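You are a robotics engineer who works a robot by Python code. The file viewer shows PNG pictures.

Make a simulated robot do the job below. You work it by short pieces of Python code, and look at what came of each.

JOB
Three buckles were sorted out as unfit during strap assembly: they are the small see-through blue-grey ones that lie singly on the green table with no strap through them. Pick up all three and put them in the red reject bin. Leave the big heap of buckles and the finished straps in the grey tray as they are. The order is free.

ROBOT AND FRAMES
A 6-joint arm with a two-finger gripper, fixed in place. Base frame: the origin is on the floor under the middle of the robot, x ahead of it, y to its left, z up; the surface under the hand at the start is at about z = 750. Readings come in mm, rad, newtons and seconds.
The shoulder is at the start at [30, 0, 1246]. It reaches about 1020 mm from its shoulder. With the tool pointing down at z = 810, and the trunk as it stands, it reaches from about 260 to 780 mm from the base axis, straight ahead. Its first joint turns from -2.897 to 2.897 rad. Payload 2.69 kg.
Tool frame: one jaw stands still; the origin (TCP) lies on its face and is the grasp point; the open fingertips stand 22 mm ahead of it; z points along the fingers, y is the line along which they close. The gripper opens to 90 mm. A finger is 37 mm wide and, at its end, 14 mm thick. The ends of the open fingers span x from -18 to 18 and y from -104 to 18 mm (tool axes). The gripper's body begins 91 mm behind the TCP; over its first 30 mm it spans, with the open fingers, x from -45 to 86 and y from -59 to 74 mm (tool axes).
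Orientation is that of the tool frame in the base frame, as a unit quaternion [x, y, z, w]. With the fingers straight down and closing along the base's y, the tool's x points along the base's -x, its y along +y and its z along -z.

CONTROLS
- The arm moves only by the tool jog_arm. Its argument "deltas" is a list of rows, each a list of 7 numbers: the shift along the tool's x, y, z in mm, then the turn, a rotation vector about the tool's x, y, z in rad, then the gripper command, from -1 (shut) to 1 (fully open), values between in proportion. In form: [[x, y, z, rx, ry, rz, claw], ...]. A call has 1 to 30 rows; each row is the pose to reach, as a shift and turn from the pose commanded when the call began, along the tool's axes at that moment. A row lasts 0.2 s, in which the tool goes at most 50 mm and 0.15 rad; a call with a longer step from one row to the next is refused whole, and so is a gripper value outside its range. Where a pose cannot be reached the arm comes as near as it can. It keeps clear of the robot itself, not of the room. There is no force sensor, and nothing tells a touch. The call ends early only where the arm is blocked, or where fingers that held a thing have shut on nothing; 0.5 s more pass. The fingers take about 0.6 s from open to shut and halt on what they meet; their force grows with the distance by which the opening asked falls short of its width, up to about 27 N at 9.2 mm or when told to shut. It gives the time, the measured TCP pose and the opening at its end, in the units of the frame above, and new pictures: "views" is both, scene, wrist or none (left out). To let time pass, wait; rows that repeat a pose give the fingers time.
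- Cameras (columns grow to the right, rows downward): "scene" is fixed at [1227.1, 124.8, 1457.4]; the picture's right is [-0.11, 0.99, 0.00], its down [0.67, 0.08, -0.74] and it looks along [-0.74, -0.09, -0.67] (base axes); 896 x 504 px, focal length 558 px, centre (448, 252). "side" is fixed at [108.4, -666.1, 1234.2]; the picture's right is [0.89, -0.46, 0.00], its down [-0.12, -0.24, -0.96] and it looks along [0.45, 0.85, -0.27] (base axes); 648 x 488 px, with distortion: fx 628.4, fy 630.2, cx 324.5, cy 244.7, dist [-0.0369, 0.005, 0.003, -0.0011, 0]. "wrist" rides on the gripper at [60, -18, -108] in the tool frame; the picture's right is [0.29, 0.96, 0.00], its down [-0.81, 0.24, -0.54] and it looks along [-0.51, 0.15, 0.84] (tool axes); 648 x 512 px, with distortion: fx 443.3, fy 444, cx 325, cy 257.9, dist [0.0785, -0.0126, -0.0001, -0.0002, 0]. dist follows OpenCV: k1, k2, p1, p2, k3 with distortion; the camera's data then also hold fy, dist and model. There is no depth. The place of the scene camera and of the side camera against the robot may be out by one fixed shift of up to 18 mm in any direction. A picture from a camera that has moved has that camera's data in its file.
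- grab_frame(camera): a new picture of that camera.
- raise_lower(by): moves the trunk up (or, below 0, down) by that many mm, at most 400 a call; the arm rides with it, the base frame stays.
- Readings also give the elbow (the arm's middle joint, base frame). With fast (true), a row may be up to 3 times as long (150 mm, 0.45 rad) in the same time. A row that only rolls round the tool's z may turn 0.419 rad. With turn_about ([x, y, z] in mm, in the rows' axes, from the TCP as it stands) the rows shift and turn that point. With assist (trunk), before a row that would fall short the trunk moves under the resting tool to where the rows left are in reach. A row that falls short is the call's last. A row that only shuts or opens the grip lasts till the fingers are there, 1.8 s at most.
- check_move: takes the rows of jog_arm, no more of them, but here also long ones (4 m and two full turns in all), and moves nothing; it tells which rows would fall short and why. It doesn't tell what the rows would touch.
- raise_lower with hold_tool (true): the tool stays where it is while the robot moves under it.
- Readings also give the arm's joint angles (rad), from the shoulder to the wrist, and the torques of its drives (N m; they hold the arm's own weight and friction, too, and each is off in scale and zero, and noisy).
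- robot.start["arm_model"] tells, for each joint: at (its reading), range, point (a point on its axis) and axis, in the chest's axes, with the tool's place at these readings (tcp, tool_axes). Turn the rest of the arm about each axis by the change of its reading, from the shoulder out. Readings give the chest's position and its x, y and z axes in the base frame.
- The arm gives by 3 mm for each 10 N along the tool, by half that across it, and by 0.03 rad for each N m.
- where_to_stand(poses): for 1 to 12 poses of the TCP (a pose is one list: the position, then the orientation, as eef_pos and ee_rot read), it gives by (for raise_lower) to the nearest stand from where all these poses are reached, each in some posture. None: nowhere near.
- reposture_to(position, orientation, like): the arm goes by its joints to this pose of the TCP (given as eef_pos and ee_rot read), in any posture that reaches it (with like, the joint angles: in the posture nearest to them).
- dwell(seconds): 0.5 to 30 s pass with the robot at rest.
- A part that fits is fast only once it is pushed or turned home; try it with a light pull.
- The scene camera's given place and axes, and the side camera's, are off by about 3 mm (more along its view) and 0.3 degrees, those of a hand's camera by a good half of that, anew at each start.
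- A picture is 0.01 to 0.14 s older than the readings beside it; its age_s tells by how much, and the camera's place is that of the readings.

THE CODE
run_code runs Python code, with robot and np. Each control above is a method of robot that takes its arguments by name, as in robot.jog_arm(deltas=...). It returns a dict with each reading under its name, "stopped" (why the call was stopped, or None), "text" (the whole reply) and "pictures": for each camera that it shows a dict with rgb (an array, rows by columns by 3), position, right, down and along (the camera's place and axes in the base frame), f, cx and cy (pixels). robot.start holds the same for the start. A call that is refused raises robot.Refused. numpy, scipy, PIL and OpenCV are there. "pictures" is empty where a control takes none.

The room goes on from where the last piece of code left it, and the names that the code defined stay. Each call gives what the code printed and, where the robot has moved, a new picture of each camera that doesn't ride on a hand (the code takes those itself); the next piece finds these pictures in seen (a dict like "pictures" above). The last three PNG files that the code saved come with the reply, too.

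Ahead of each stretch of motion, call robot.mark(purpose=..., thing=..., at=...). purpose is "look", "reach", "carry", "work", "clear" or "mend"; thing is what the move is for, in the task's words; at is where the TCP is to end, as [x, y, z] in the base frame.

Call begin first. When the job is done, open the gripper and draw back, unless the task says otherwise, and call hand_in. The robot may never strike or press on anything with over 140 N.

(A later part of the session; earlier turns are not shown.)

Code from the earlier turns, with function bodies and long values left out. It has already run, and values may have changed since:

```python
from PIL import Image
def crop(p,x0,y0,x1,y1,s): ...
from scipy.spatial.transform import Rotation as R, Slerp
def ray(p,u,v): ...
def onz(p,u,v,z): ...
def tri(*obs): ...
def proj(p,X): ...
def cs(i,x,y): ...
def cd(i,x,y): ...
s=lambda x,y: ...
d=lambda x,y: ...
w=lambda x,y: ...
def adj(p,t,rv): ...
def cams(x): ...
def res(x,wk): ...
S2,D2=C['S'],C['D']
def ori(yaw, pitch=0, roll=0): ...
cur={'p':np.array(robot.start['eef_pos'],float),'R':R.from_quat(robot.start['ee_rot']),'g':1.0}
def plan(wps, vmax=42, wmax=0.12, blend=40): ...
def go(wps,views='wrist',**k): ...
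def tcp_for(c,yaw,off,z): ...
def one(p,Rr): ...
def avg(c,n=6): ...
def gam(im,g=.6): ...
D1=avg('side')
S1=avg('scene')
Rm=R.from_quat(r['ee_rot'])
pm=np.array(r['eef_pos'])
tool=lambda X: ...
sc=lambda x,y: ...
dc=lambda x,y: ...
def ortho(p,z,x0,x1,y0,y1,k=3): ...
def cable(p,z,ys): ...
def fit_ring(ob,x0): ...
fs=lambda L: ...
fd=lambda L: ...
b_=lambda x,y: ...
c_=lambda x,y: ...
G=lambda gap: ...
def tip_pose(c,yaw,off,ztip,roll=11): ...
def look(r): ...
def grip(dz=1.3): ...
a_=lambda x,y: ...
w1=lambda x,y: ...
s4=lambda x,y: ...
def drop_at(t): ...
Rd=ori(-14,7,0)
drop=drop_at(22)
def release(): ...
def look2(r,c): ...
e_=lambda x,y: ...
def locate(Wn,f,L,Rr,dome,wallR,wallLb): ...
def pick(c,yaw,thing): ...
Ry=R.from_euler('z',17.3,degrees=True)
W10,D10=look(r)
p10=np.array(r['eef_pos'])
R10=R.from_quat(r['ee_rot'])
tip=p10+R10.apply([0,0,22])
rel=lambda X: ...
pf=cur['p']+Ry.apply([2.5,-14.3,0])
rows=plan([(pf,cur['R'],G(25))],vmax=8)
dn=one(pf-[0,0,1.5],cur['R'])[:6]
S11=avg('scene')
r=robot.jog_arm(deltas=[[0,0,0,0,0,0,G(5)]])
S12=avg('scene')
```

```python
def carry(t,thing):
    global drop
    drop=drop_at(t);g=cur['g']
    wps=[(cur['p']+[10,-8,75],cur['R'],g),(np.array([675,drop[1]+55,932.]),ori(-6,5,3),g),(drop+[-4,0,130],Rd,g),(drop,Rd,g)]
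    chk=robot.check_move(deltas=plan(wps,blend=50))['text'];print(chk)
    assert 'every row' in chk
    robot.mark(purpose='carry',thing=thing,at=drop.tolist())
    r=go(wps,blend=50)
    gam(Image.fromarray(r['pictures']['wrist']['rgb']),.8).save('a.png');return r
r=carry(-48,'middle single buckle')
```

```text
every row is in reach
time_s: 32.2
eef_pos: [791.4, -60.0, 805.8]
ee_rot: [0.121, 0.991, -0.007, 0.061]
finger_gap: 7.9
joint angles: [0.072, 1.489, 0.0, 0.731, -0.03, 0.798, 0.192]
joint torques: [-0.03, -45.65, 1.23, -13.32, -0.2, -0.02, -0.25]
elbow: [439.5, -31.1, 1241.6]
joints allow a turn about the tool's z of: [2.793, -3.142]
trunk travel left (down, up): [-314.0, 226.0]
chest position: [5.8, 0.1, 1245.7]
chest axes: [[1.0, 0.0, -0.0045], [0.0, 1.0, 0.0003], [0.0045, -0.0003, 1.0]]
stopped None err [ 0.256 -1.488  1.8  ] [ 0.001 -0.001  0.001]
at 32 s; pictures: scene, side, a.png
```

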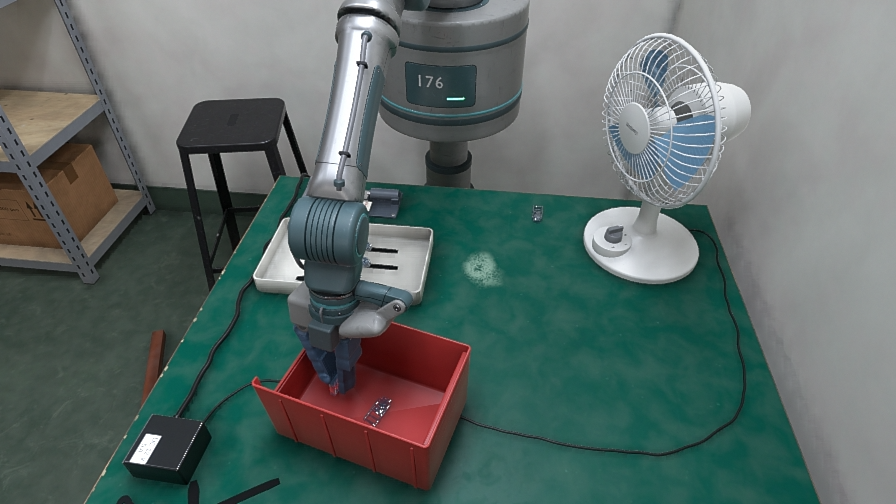

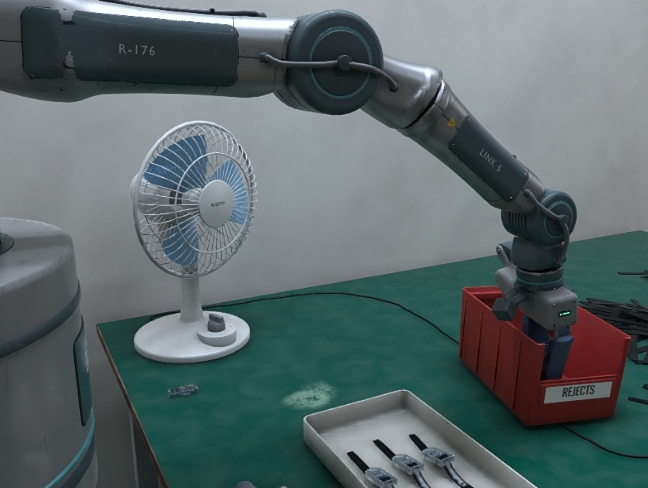

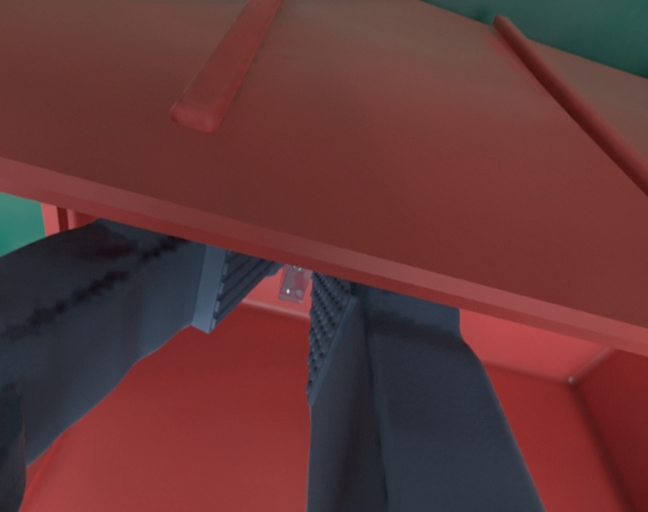

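```python
Sb=avg('scene');pb=np.array(r['eef_pos']);Rb=R.from_quat(r['ee_rot'])
p12=np.array([441.7,179.7,771.9]);R12=R.from_quat([-0.149,0.984,0.095,-0.014])
def box(x0,x1,y0,y1,z0,z1,n=5): return np.stack(np.meshgrid(np.linspace(x0,x1,n),np.linspace(y0,y1,n),np.linspace(z0,z1,n)),-1).reshape(-1,3)
parts=[(-16,16,30,100,-173,-150),(-40,40,30,84,-145,-100),(-55,55,-55,55,-285,-190)]
im=Image.new('RGB',(1500,1500))
from PIL import ImageDraw
for k,(pic,cam,pp,RR) in enumerate([(S12,S2,p12,R12),(Sb,S2,pb,Rb),(D1,D2,pm,Rm),(S1,S2,pm,Rm)]):
    u,v=proj(cam,pp+RR.apply([0,60,-140]))[0].astype(int);h=37 if k in(0,2) else 62;sc_=750//(2*h)
    t=gam(crop(pic,u-h,v-h,u+h,v+h,sc_),.7);dr=ImageDraw.Draw(t)
    for b,col in zip(parts[:2],('red','yellow')):
        B=box(*b,n=2);q=(proj(cam,pp+RR.apply(B))+.5-[u-h,v-h])*sc_
        for i in range(8):
            for j in range(i):
                if (B[i]!=B[j]).sum()==1: dr.line([tuple(q[i]),tuple(q[j])],fill=col)
    im.paste(t,(750*(k%2),750*(k//2)))
im.save('a.png')
from scipy.spatial import cKDTree
n=np.array([.422,-.907,0]);a=np.array([.907,.422,0]);rho=np.linspace(0,136,60);ax=np.interp(rho,[0,84,105,120,130,136],[46,40,36,28,16,0]);th=np.linspace(0,2*np.pi,240)[:,None]
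FAN=np.concatenate([np.array([416,373.6,1013.7])+n*q+p*(np.cos(th)*a+np.sin(th)*[0,0,1]) for p,q in zip(rho,ax)]);FT=cKDTree(FAN)
print('fan model leftmost in scene',proj(S2,FAN)[:,0].min(),'rightmost in side',proj(D2,FAN)[:,0].max())
HB=[box(*b,n=7) for b in parts]
clear=lambda p,Rr:[round(FT.query(p+Rr.apply(h))[0].min()) for h in HB]
cA=np.array([332.5,214.5,757]);yA=-4
for roll in (11,13,16,20):
    print(roll,[(z,clear(*tip_pose(cA,yA,13,z,roll))) for z in (750,765,785,820)])
```

```text
fan model leftmost in scene 599.7190645775008 rightmost in side 259.05488390681785
11 [(750, [14, 32, 59]), (765, [11, 28, 57]), (785, [7, 23, 56]), (820, [4, 16, 56])]
13 [(750, [20, 38, 66]), (765, [17, 33, 64]), (785, [13, 29, 63]), (820, [10, 21, 64])]
16 [(750, [30, 46, 78]), (765, [26, 42, 76]), (785, [23, 36, 75]), (820, [20, 27, 75])]
20 [(750, [42, 57, 93]), (765, [39, 52, 91]), (785, [36, 45, 90]), (820, [34, 36, 91])]
at 32 s; pictures: a.png
```

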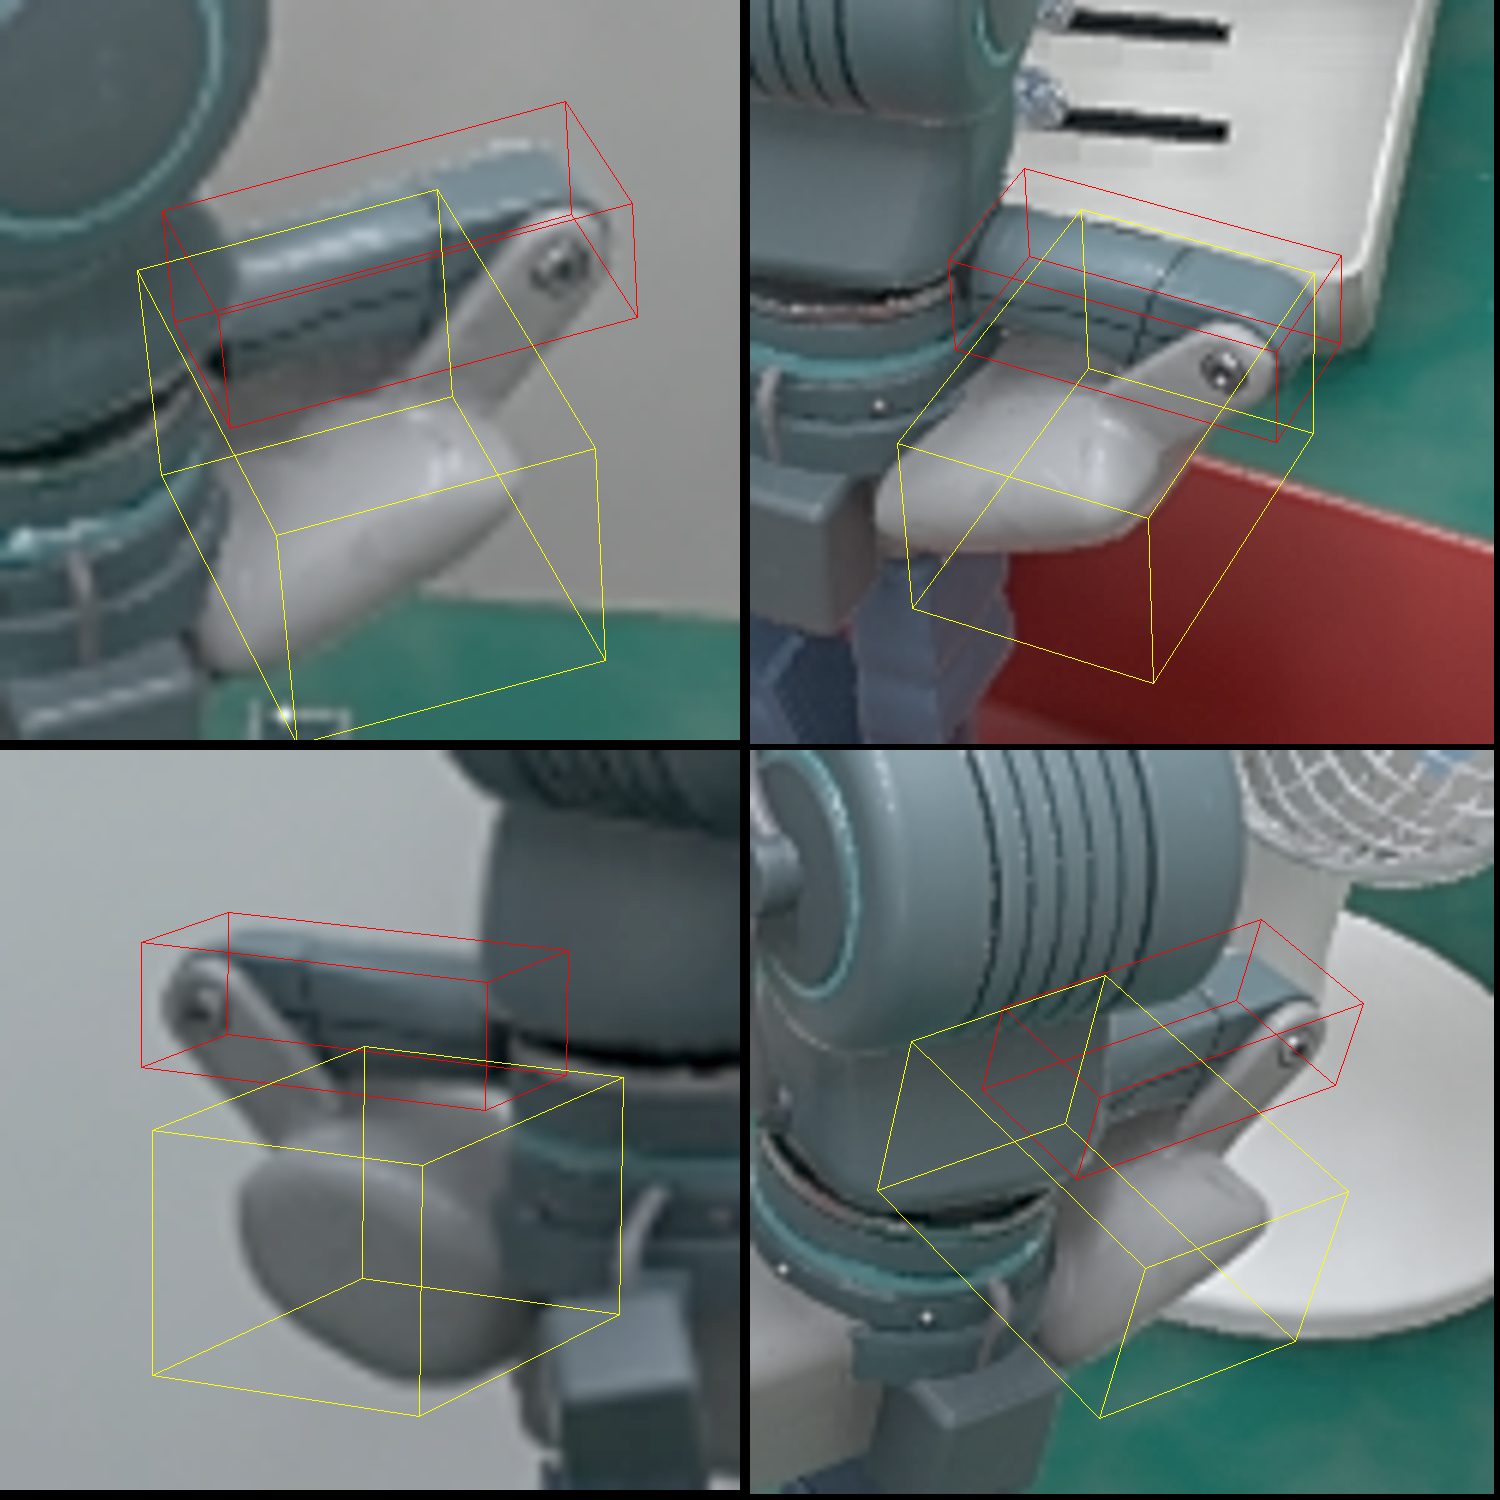

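```python
pA,RA=tip_pose(cA,yA,12,785,18)
wps=[(drop+[-6,0,135],Rd,G(20)),(np.array([665,10,932.]),ori(-11,5,6),G(25)),(np.array([352,197,850.]),RA,G(30)),(pA,RA,G(30))]
cur['g']=G(20);rows=plan(wps,blend=50)
print(len(rows),[min(clear(cur['p']+cur['R'].apply(q[:3]),cur['R']*R.from_rotvec(q[3:6]))) for q in rows])
chk=robot.check_move(deltas=rows+[one(*tip_pose(cA,yA,13,750,13.5))])['text'];print(chk)
assert 'every row' in chk
robot.mark(purpose='clear',thing='middle single buckle',at=drop.tolist())
print(robot.jog_arm(deltas=[[0,0,0,0,0,0,G(20)]])['finger_gap'])
robot.mark(purpose='reach',thing='near single buckle',at=pA.tolist())
r=go(wps,blend=50)
W13,S13=look2(r,cA)
```

```text
19 [416, 416, 415, 407, 388, 356, 323, 290, 257, 224, 193, 164, 135, 106, 79, 59, 43, 34, 30]
every row is in reach
19.5
time_s: 37.1
eef_pos: [331.3, 221.3, 807.2]
ee_rot: [0.034, 0.987, 0.155, 0.007]
finger_gap: 30.3
joint angles: [-0.468, 1.061, 0.0, 2.306, 2.529, 0.471, -2.023]
joint torques: [-0.07, -29.99, 1.09, 0.13, -0.26, 0.52, -0.31]
elbow: [362.5, 169.9, 1410.4]
joints allow a turn about the tool's z of: [4.887, -0.873]
trunk travel left (down, up): [-314.0, 226.0]
chest position: [3.2, 1.4, 1243.8]
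chest axes: [[1.0, 0.0, -0.0027], [0.0, 1.0, -0.0013], [0.0027, 0.0013, 1.0]]
stopped None err [-1.563  1.611  1.277] [-0.003 -0.003  0.   ]
at 37 s; pictures: scene, side, a.png, b.png
```

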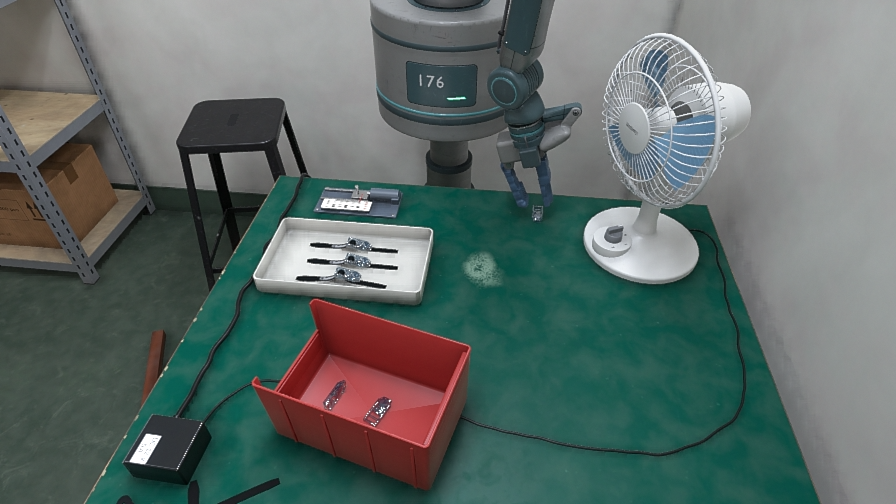

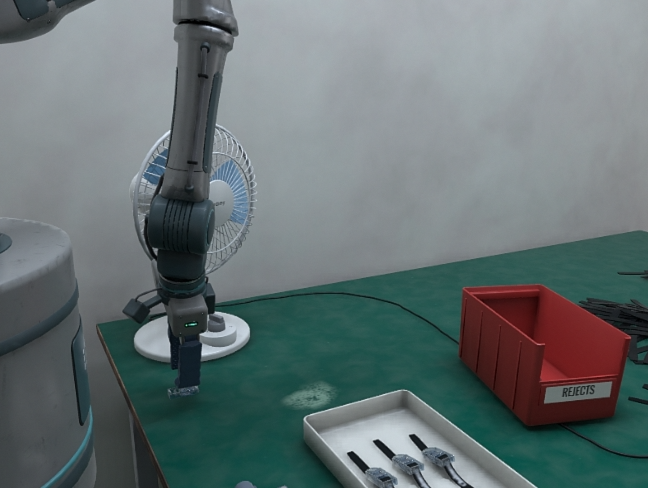

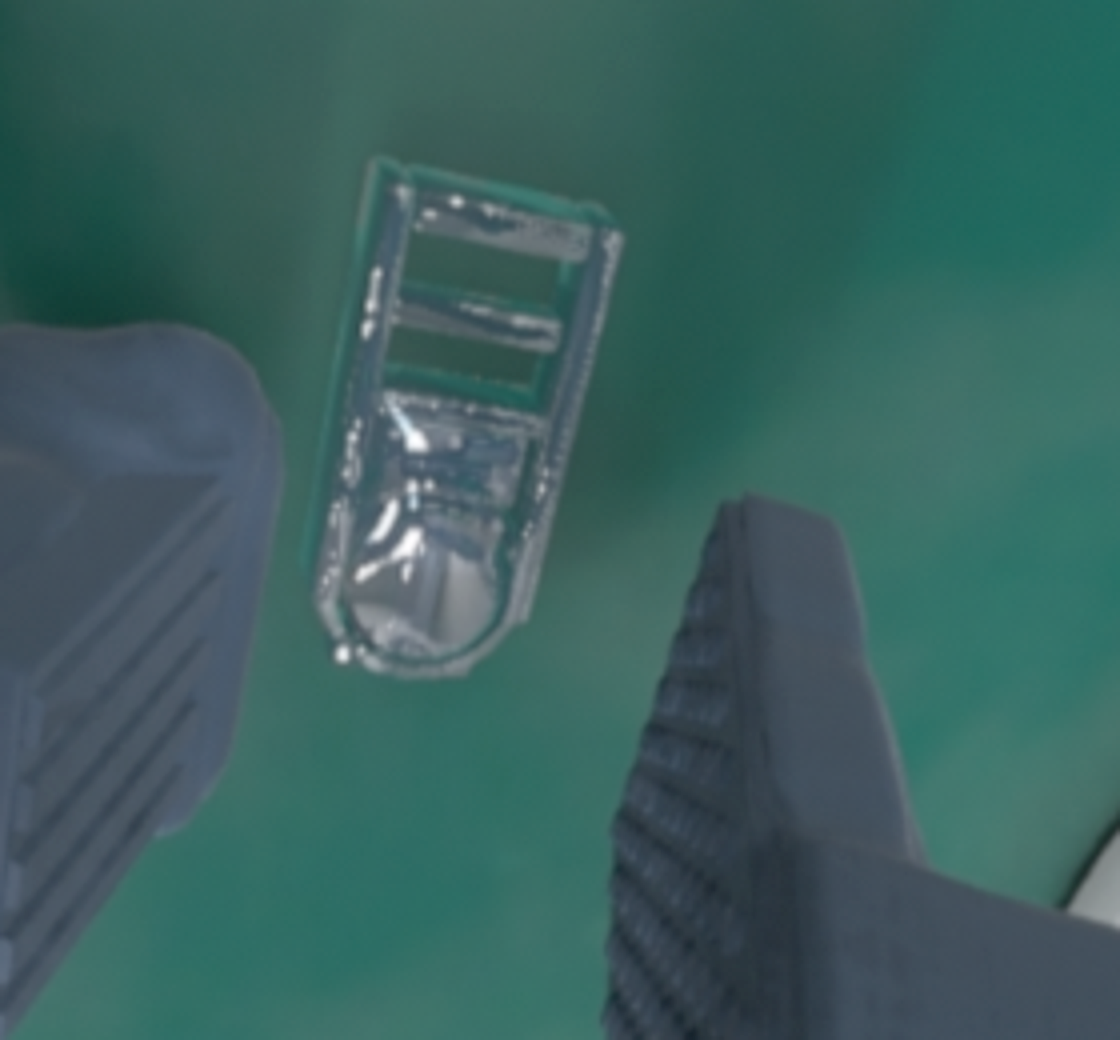

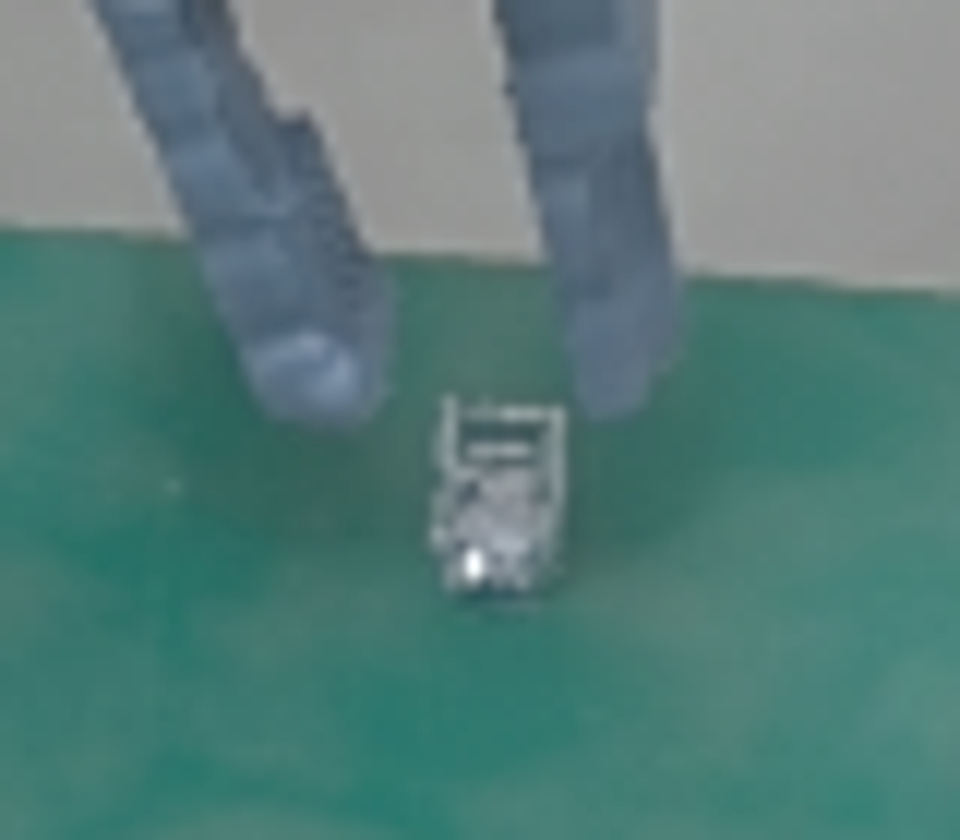

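```python
cA2,yA2=locate(W13,e_,(613,232),(400,184),(420,592),(526,620),(299,565));yA2=(yA2%360)-180;print(cA2,yA2)
Ry=R.from_euler('z',yA2,degrees=True)
for q,z in [((372,160),750),((299,565),750),((625,235),758),((526,620),758),((316,600),758),((390,183),758)]: print(Ry.inv().apply(onz(W13,*e_(*q),z)-cA2))
```

```text
end [306.577 215.913 758.   ] dome [341.908 213.607 758.   ] walls [344.321 214.214 753.5  ] width 20.960196706133747 18.476621422573267 len 35.40611476297539 yaw 176.26613347573758 177.4229989185334 176.6110407473939
[331.552 214.789 758.   ] -2.577001081466591
[-24.525 -10.021  -8.   ]
[ 12.987 -10.478  -8.   ]
[-24.827  10.345   0.   ]
[12.073 10.114  0.   ]
[ 12.41  -10.122   0.   ]
[-25.046 -10.04    0.   ]
at 37 s; pictures: none, as the robot has not moved
```

```python
cA3=cA2+[2.5,-.1,0];yA3=-2.7
pf,Rf=tip_pose(cA3,yA3,12.2,751.6,13)
rows=plan([(*tip_pose(cA3,yA3,12.8,764,14),G(24)),(pf,Rf,G(24))],vmax=15,blend=5)
for q in rows:q[6]=G(24)
chk=robot.check_move(deltas=rows)['text'];print(chk);assert 'every row' in chk
robot.mark(purpose='reach',thing='near single buckle',at=pf.tolist())
r=robot.jog_arm(deltas=rows);cur.update(p=pf,R=Rf,g=G(24));print(r['text'],np.array(r['eef_pos'])-pf)
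W14,S14=look2(r,cA)
```

```text
every row is in reach
time_s: 38.4
eef_pos: [332.4, 221.9, 775.7]
ee_rot: [0.024, 0.993, 0.115, 0.004]
finger_gap: 23.7
joint angles: [-0.511, 1.129, 0.0, 2.231, 2.62, 0.394, -2.082]
joint torques: [-0.61, -29.36, 0.61, 1.7, -0.16, 0.63, -0.4]
elbow: [364.4, 189.4, 1381.5]
joints allow a turn about the tool's z of: [5.061, -0.873]
trunk travel left (down, up): [-314.0, 226.0]
chest position: [3.1, 1.4, 1243.8]
chest axes: [[1.0, 0.0, -0.0027], [0.0, 1.0, -0.0013], [0.0027, 0.0013, 1.0]] [-1.994 -0.032  2.664]
at 38 s; pictures: scene, side, a.png, b.png
```

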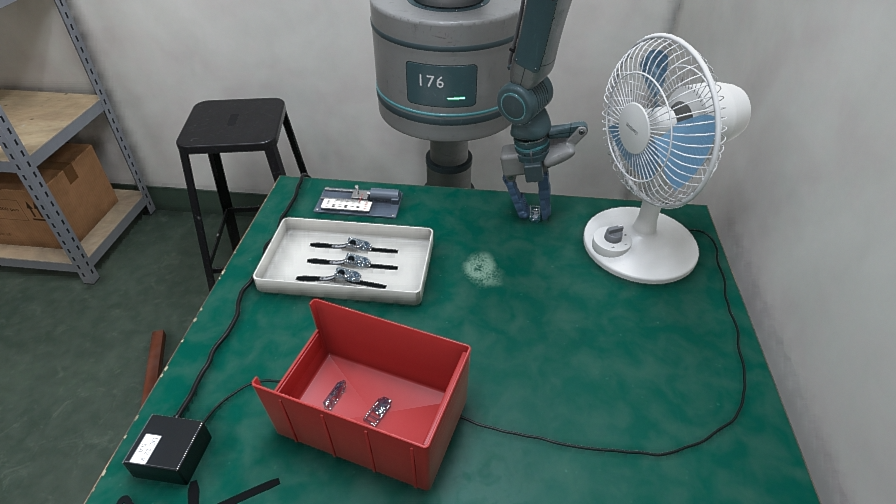

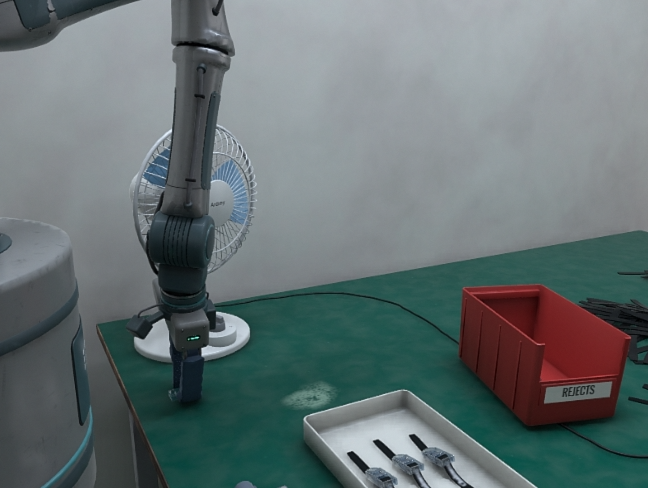

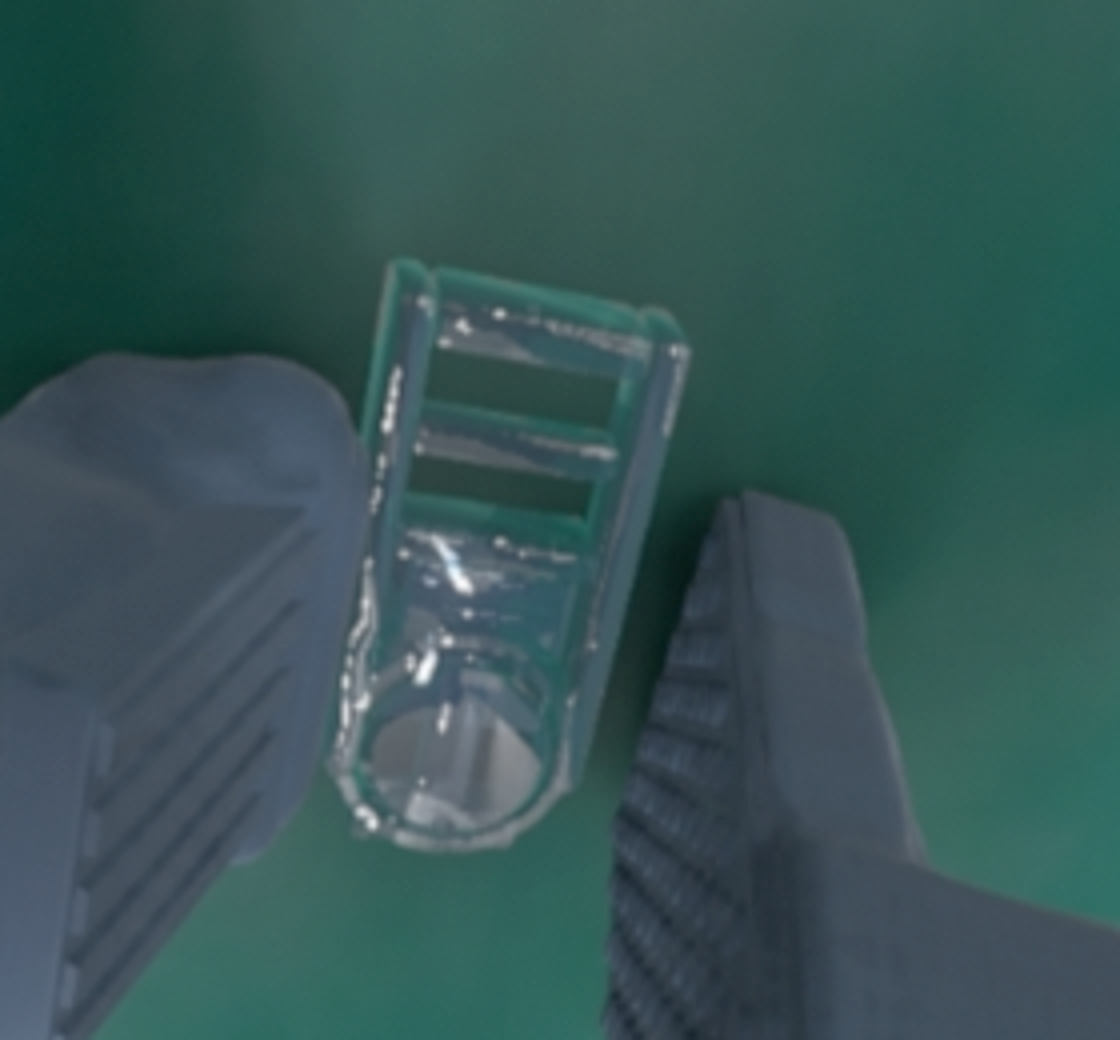

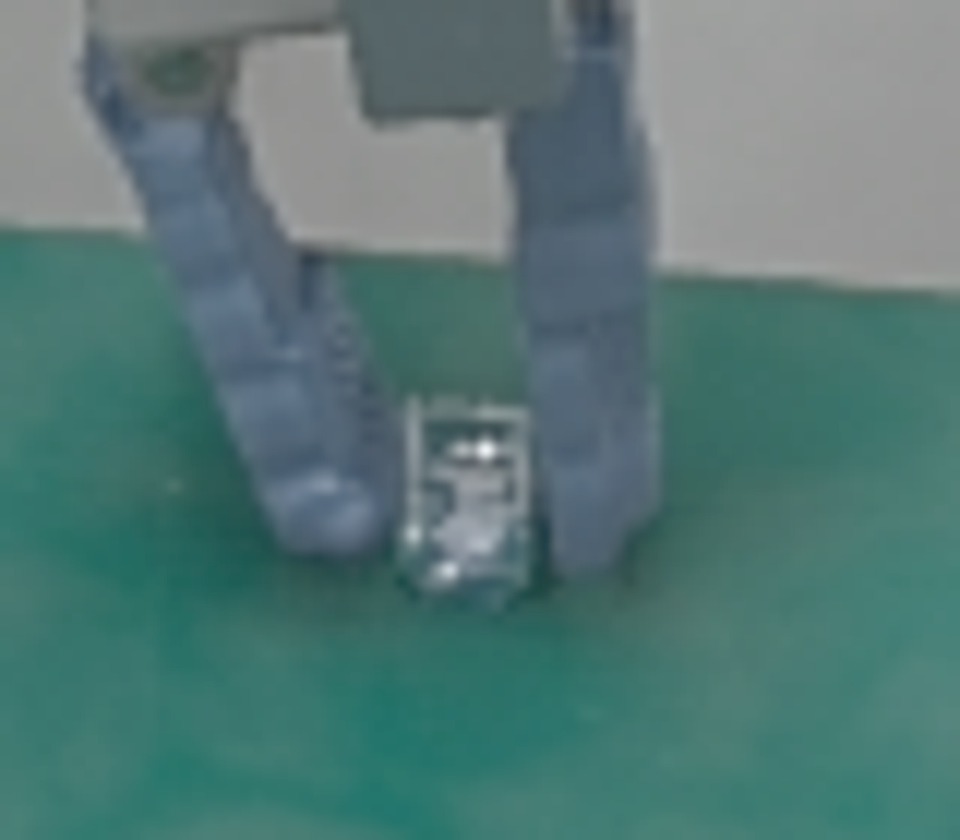

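```python
pf,Rf=tip_pose(cA3,yA3,9,748.6,11.5);print(clear(pf,Rf))
rows=[one(*tip_pose(cA3,yA3,10.8,750,12.3))[:6]+[G(24)],one(*tip_pose(cA3,yA3,9.6,748.9,11.7))[:6]+[G(24)],one(pf,Rf)[:6]+[G(24)],one(pf,Rf)[:6]+[G(17)]]
robot.mark(purpose='reach',thing='near single buckle',at=pf.tolist())
r=robot.jog_arm(deltas=rows);cur.update(p=pf,R=Rf,g=G(17));print(r['text'],np.array(r['eef_pos'])-pf)
W15,S15=look2(r,cA)
```

```text
[20, 38, 65]
time_s: 40.1
eef_pos: [332.6, 219.1, 774.5]
ee_rot: [0.023, 0.995, 0.094, 0.001]
finger_gap: 17.5
joint angles: [-0.527, 1.126, 0.0, 2.222, 2.662, 0.349, -2.103]
joint torques: [-1.48, -27.49, 0.82, 0.18, -0.19, 0.9, -0.33]
elbow: [359.6, 192.1, 1384.9]
joints allow a turn about the tool's z of: [5.061, -0.873]
trunk travel left (down, up): [-314.0, 226.0]
chest position: [3.3, 0.3, 1244.8]
chest axes: [[1.0, -0.0001, -0.0025], [0.0001, 1.0, -0.0008], [0.0025, 0.0008, 1.0]] [-1.67  -0.198  4.342]
at 40 s; pictures: scene, side, a.png, b.png
```

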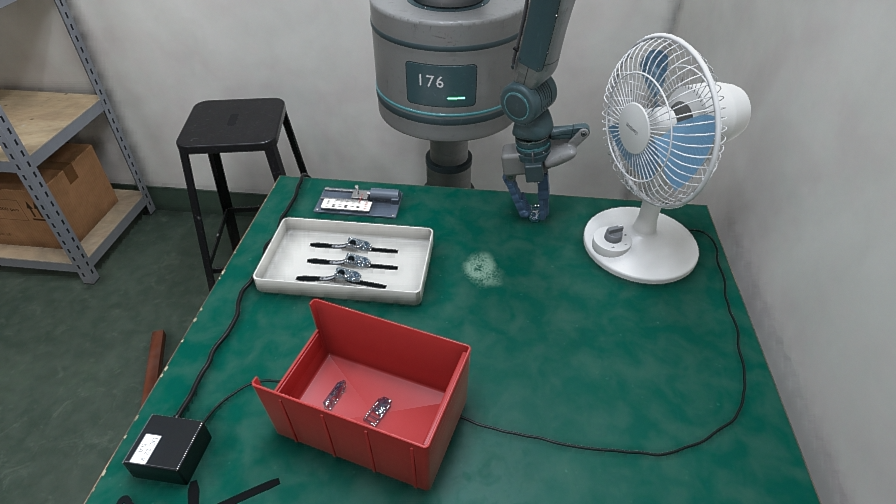

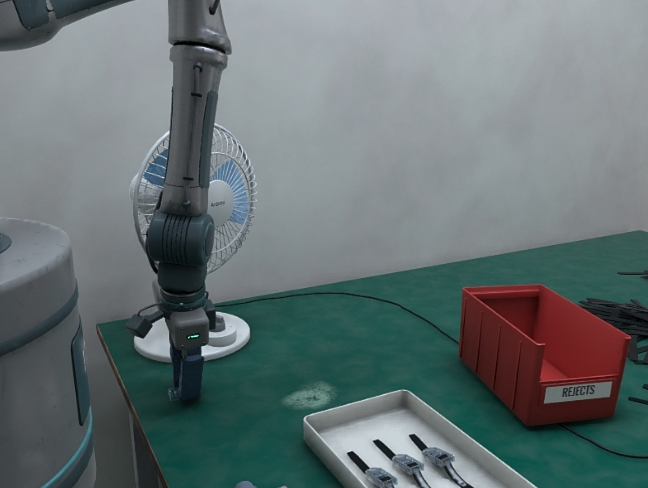

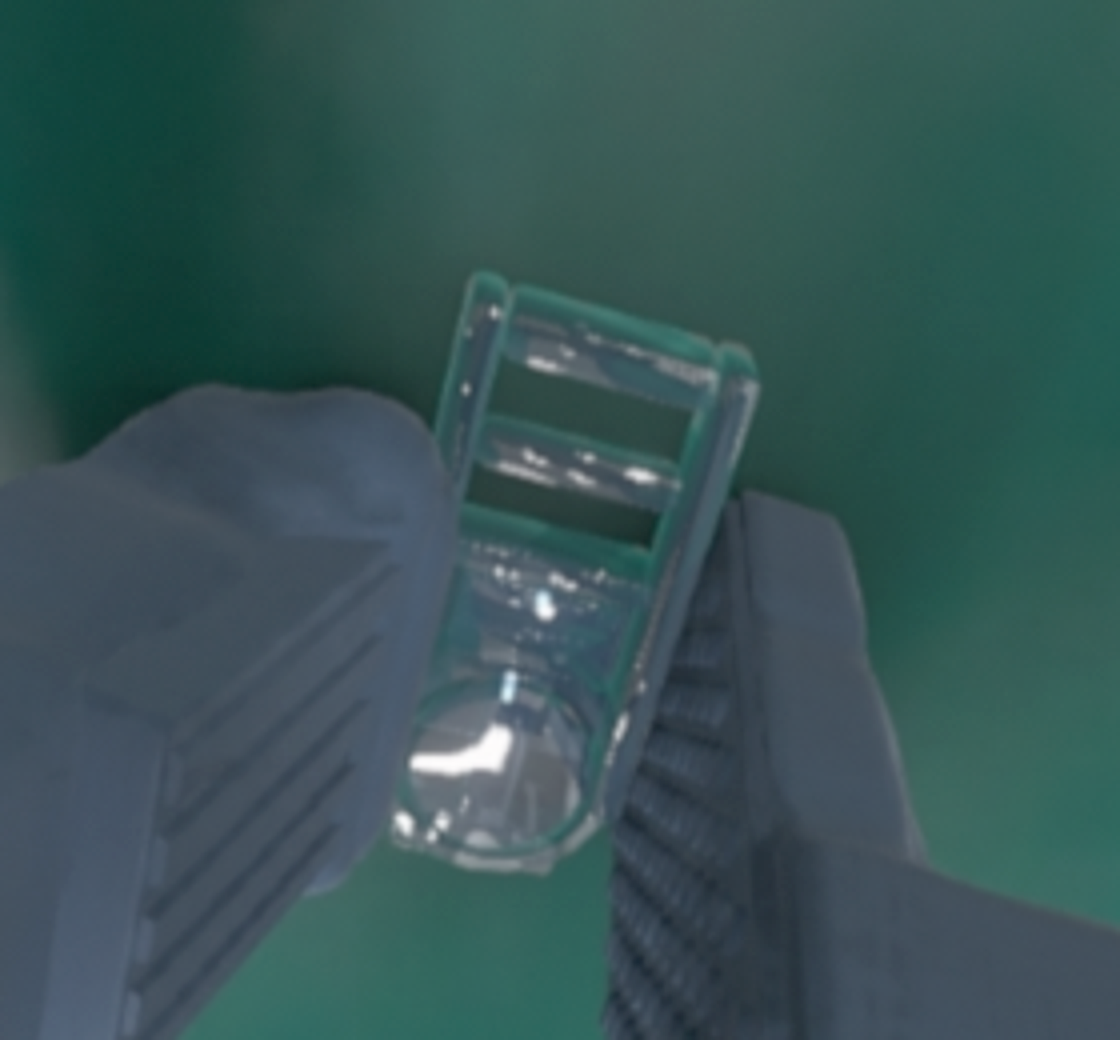

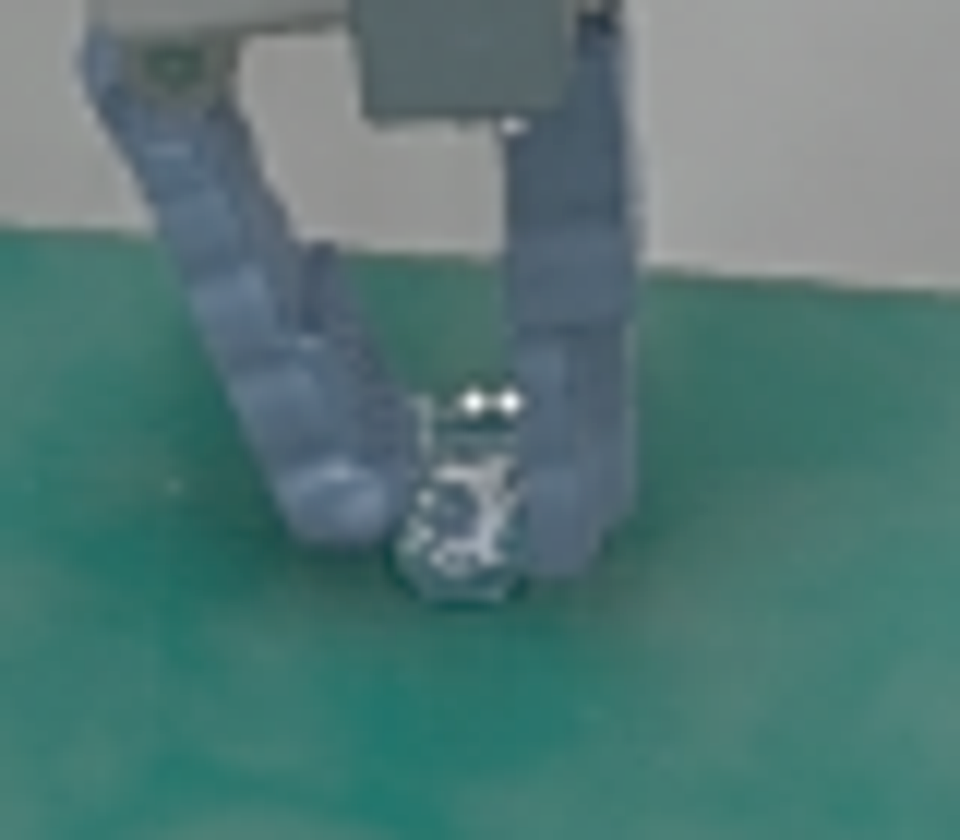

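```python
for q,z in [((497,312),758),((748,385),758),((490,770),758),((610,812),758)]: print(Ry.inv().apply(onz(W15,*e_(*q),z)-cA3))
pu,Ru=tip_pose(cA3,yA3,9.5,757,11)
robot.mark(purpose='mend',thing='near single buckle',at=pu.tolist())
rows=[one(*tip_pose(cA3,yA3,9.2,755,11.2))[:6]+[G(17)],one(pu,Ru)[:6]+[G(17)],one(pu,Ru)[:6]+[G(23.6)]]
r=robot.jog_arm(deltas=rows);cur.update(p=pu,R=Ru,g=G(23.6));print(r['text'],np.array(r['eef_pos'])-pu)
W16,S16=look2(r,cA)
```

```text
[-27.154 -12.777   0.   ]
[-26.365   5.927   0.   ]
[ 8.347 -4.754  0.   ]
[10.493  5.971  0.   ]
time_s: 41.6
eef_pos: [333.1, 217.7, 778.8]
ee_rot: [0.023, 0.995, 0.095, 0.001]
finger_gap: 23.1
joint angles: [-0.524, 1.114, 0.0, 2.231, 2.651, 0.347, -2.096]
joint torques: [0.07, -30.35, 0.64, 1.44, -0.23, 0.6, -0.35]
elbow: [363.2, 191.4, 1389.6]
joints allow a turn about the tool's z of: [5.061, -0.873]
trunk travel left (down, up): [-314.0, 226.0]
chest position: [4.2, 2.4, 1245.8]
chest axes: [[1.0, 0.0, -0.0028], [0.0, 1.0, -0.0014], [0.0028, 0.0014, 1.0]] [-1.202 -2.285  0.204]
at 42 s; pictures: scene, side, a.png, b.png
```

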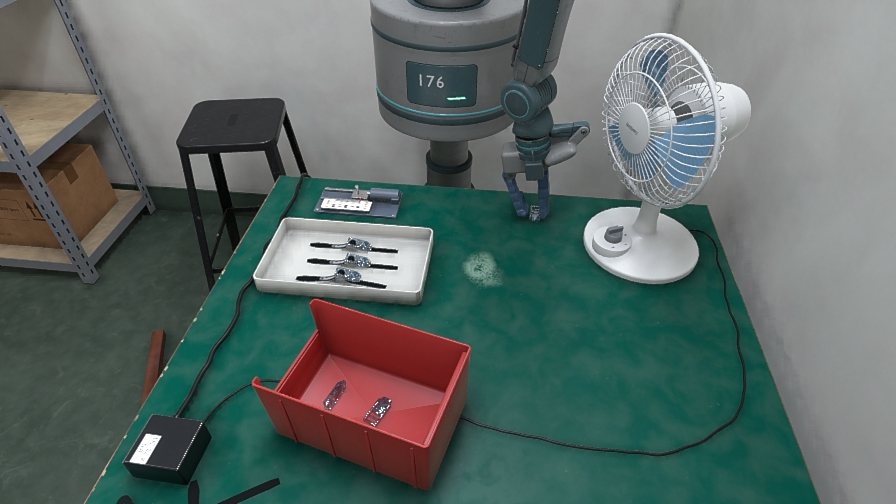

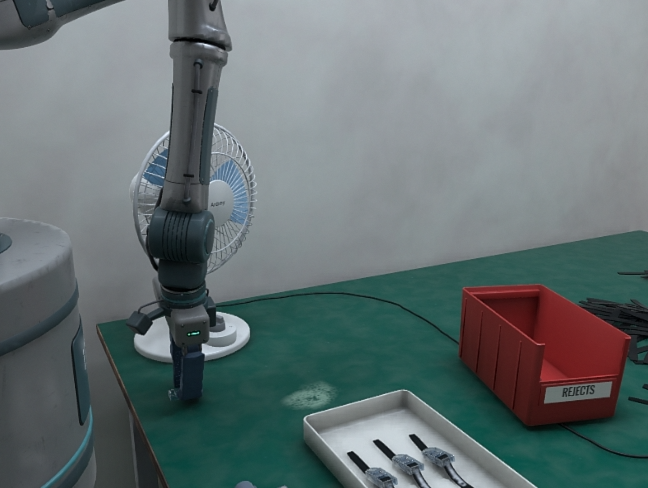

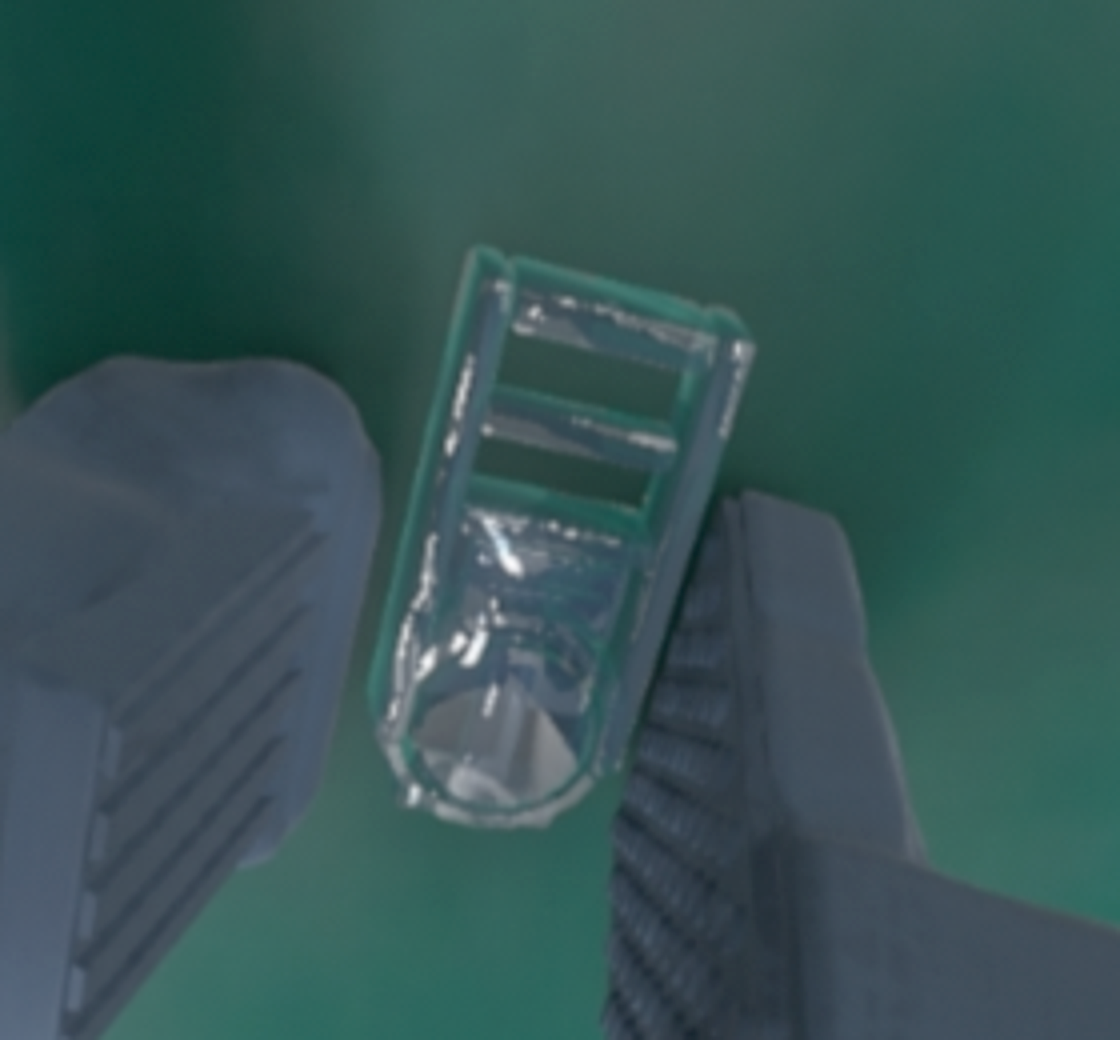

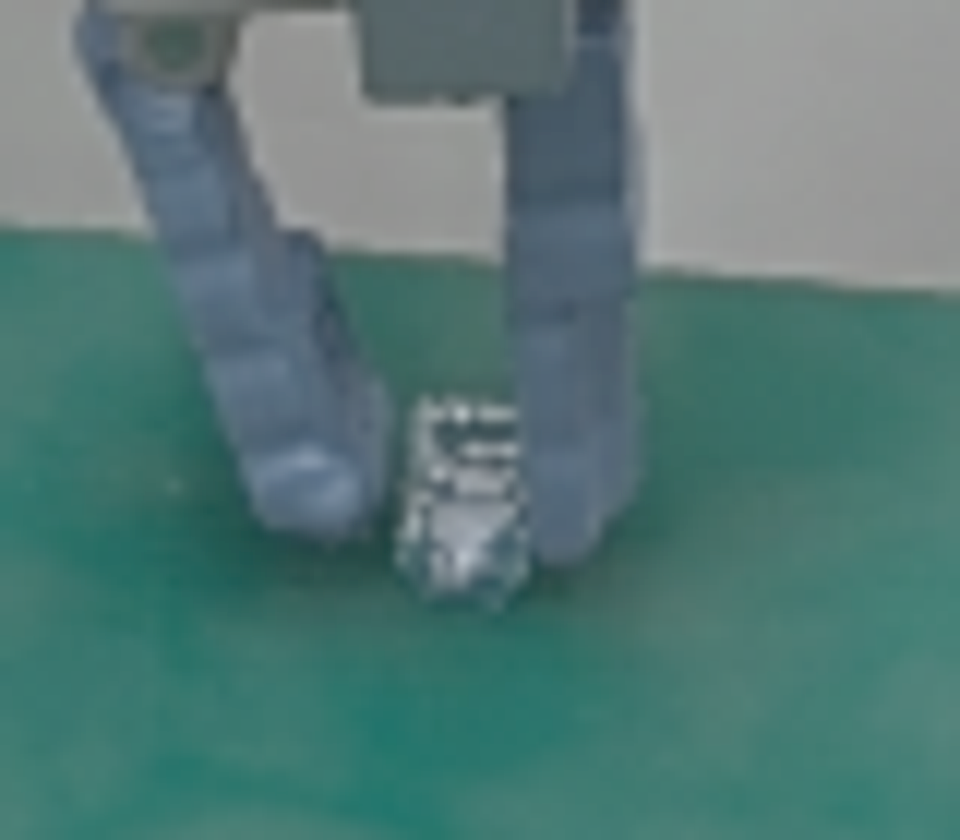

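```python
pf,Rf=tip_pose(cA3,yA3,11,748.3,10.5)
robot.mark(purpose='mend',thing='near single buckle',at=pf.tolist())
rows=[one(*tip_pose(cA3,yA3,10.5,752.5,10.7))[:6]+[G(23.6)],one(*tip_pose(cA3,yA3,11,749.5,10.5))[:6]+[G(23.6)],one(pf,Rf)[:6]+[G(23.6)],one(pf,Rf)[:6]+[G(20.5)]]
r=robot.jog_arm(deltas=rows);cur.update(p=pf,R=Rf,g=G(20.5));print(r['text'],np.array(r['eef_pos'])-pf)
W17,S17=look2(r,cA)
```

```text
time_s: 42.9
eef_pos: [334.6, 221.1, 771.4]
ee_rot: [0.023, 0.996, 0.089, 0.0]
finger_gap: 20.1
joint angles: [-0.534, 1.133, 0.0, 2.21, 2.669, 0.333, -2.101]
joint torques: [-1.11, -29.75, 0.8, -0.17, -0.21, 1.04, -0.38]
elbow: [360.2, 196.6, 1380.9]
joints allow a turn about the tool's z of: [5.061, -0.873]
trunk travel left (down, up): [-314.0, 226.0]
chest position: [3.7, 2.1, 1245.8]
chest axes: [[1.0, 0.0, -0.0025], [0.0, 1.0, -0.0011], [0.0025, 0.0011, 1.0]] [ 0.218 -0.572  1.468]
at 43 s; pictures: scene, side, a.png, b.png
```

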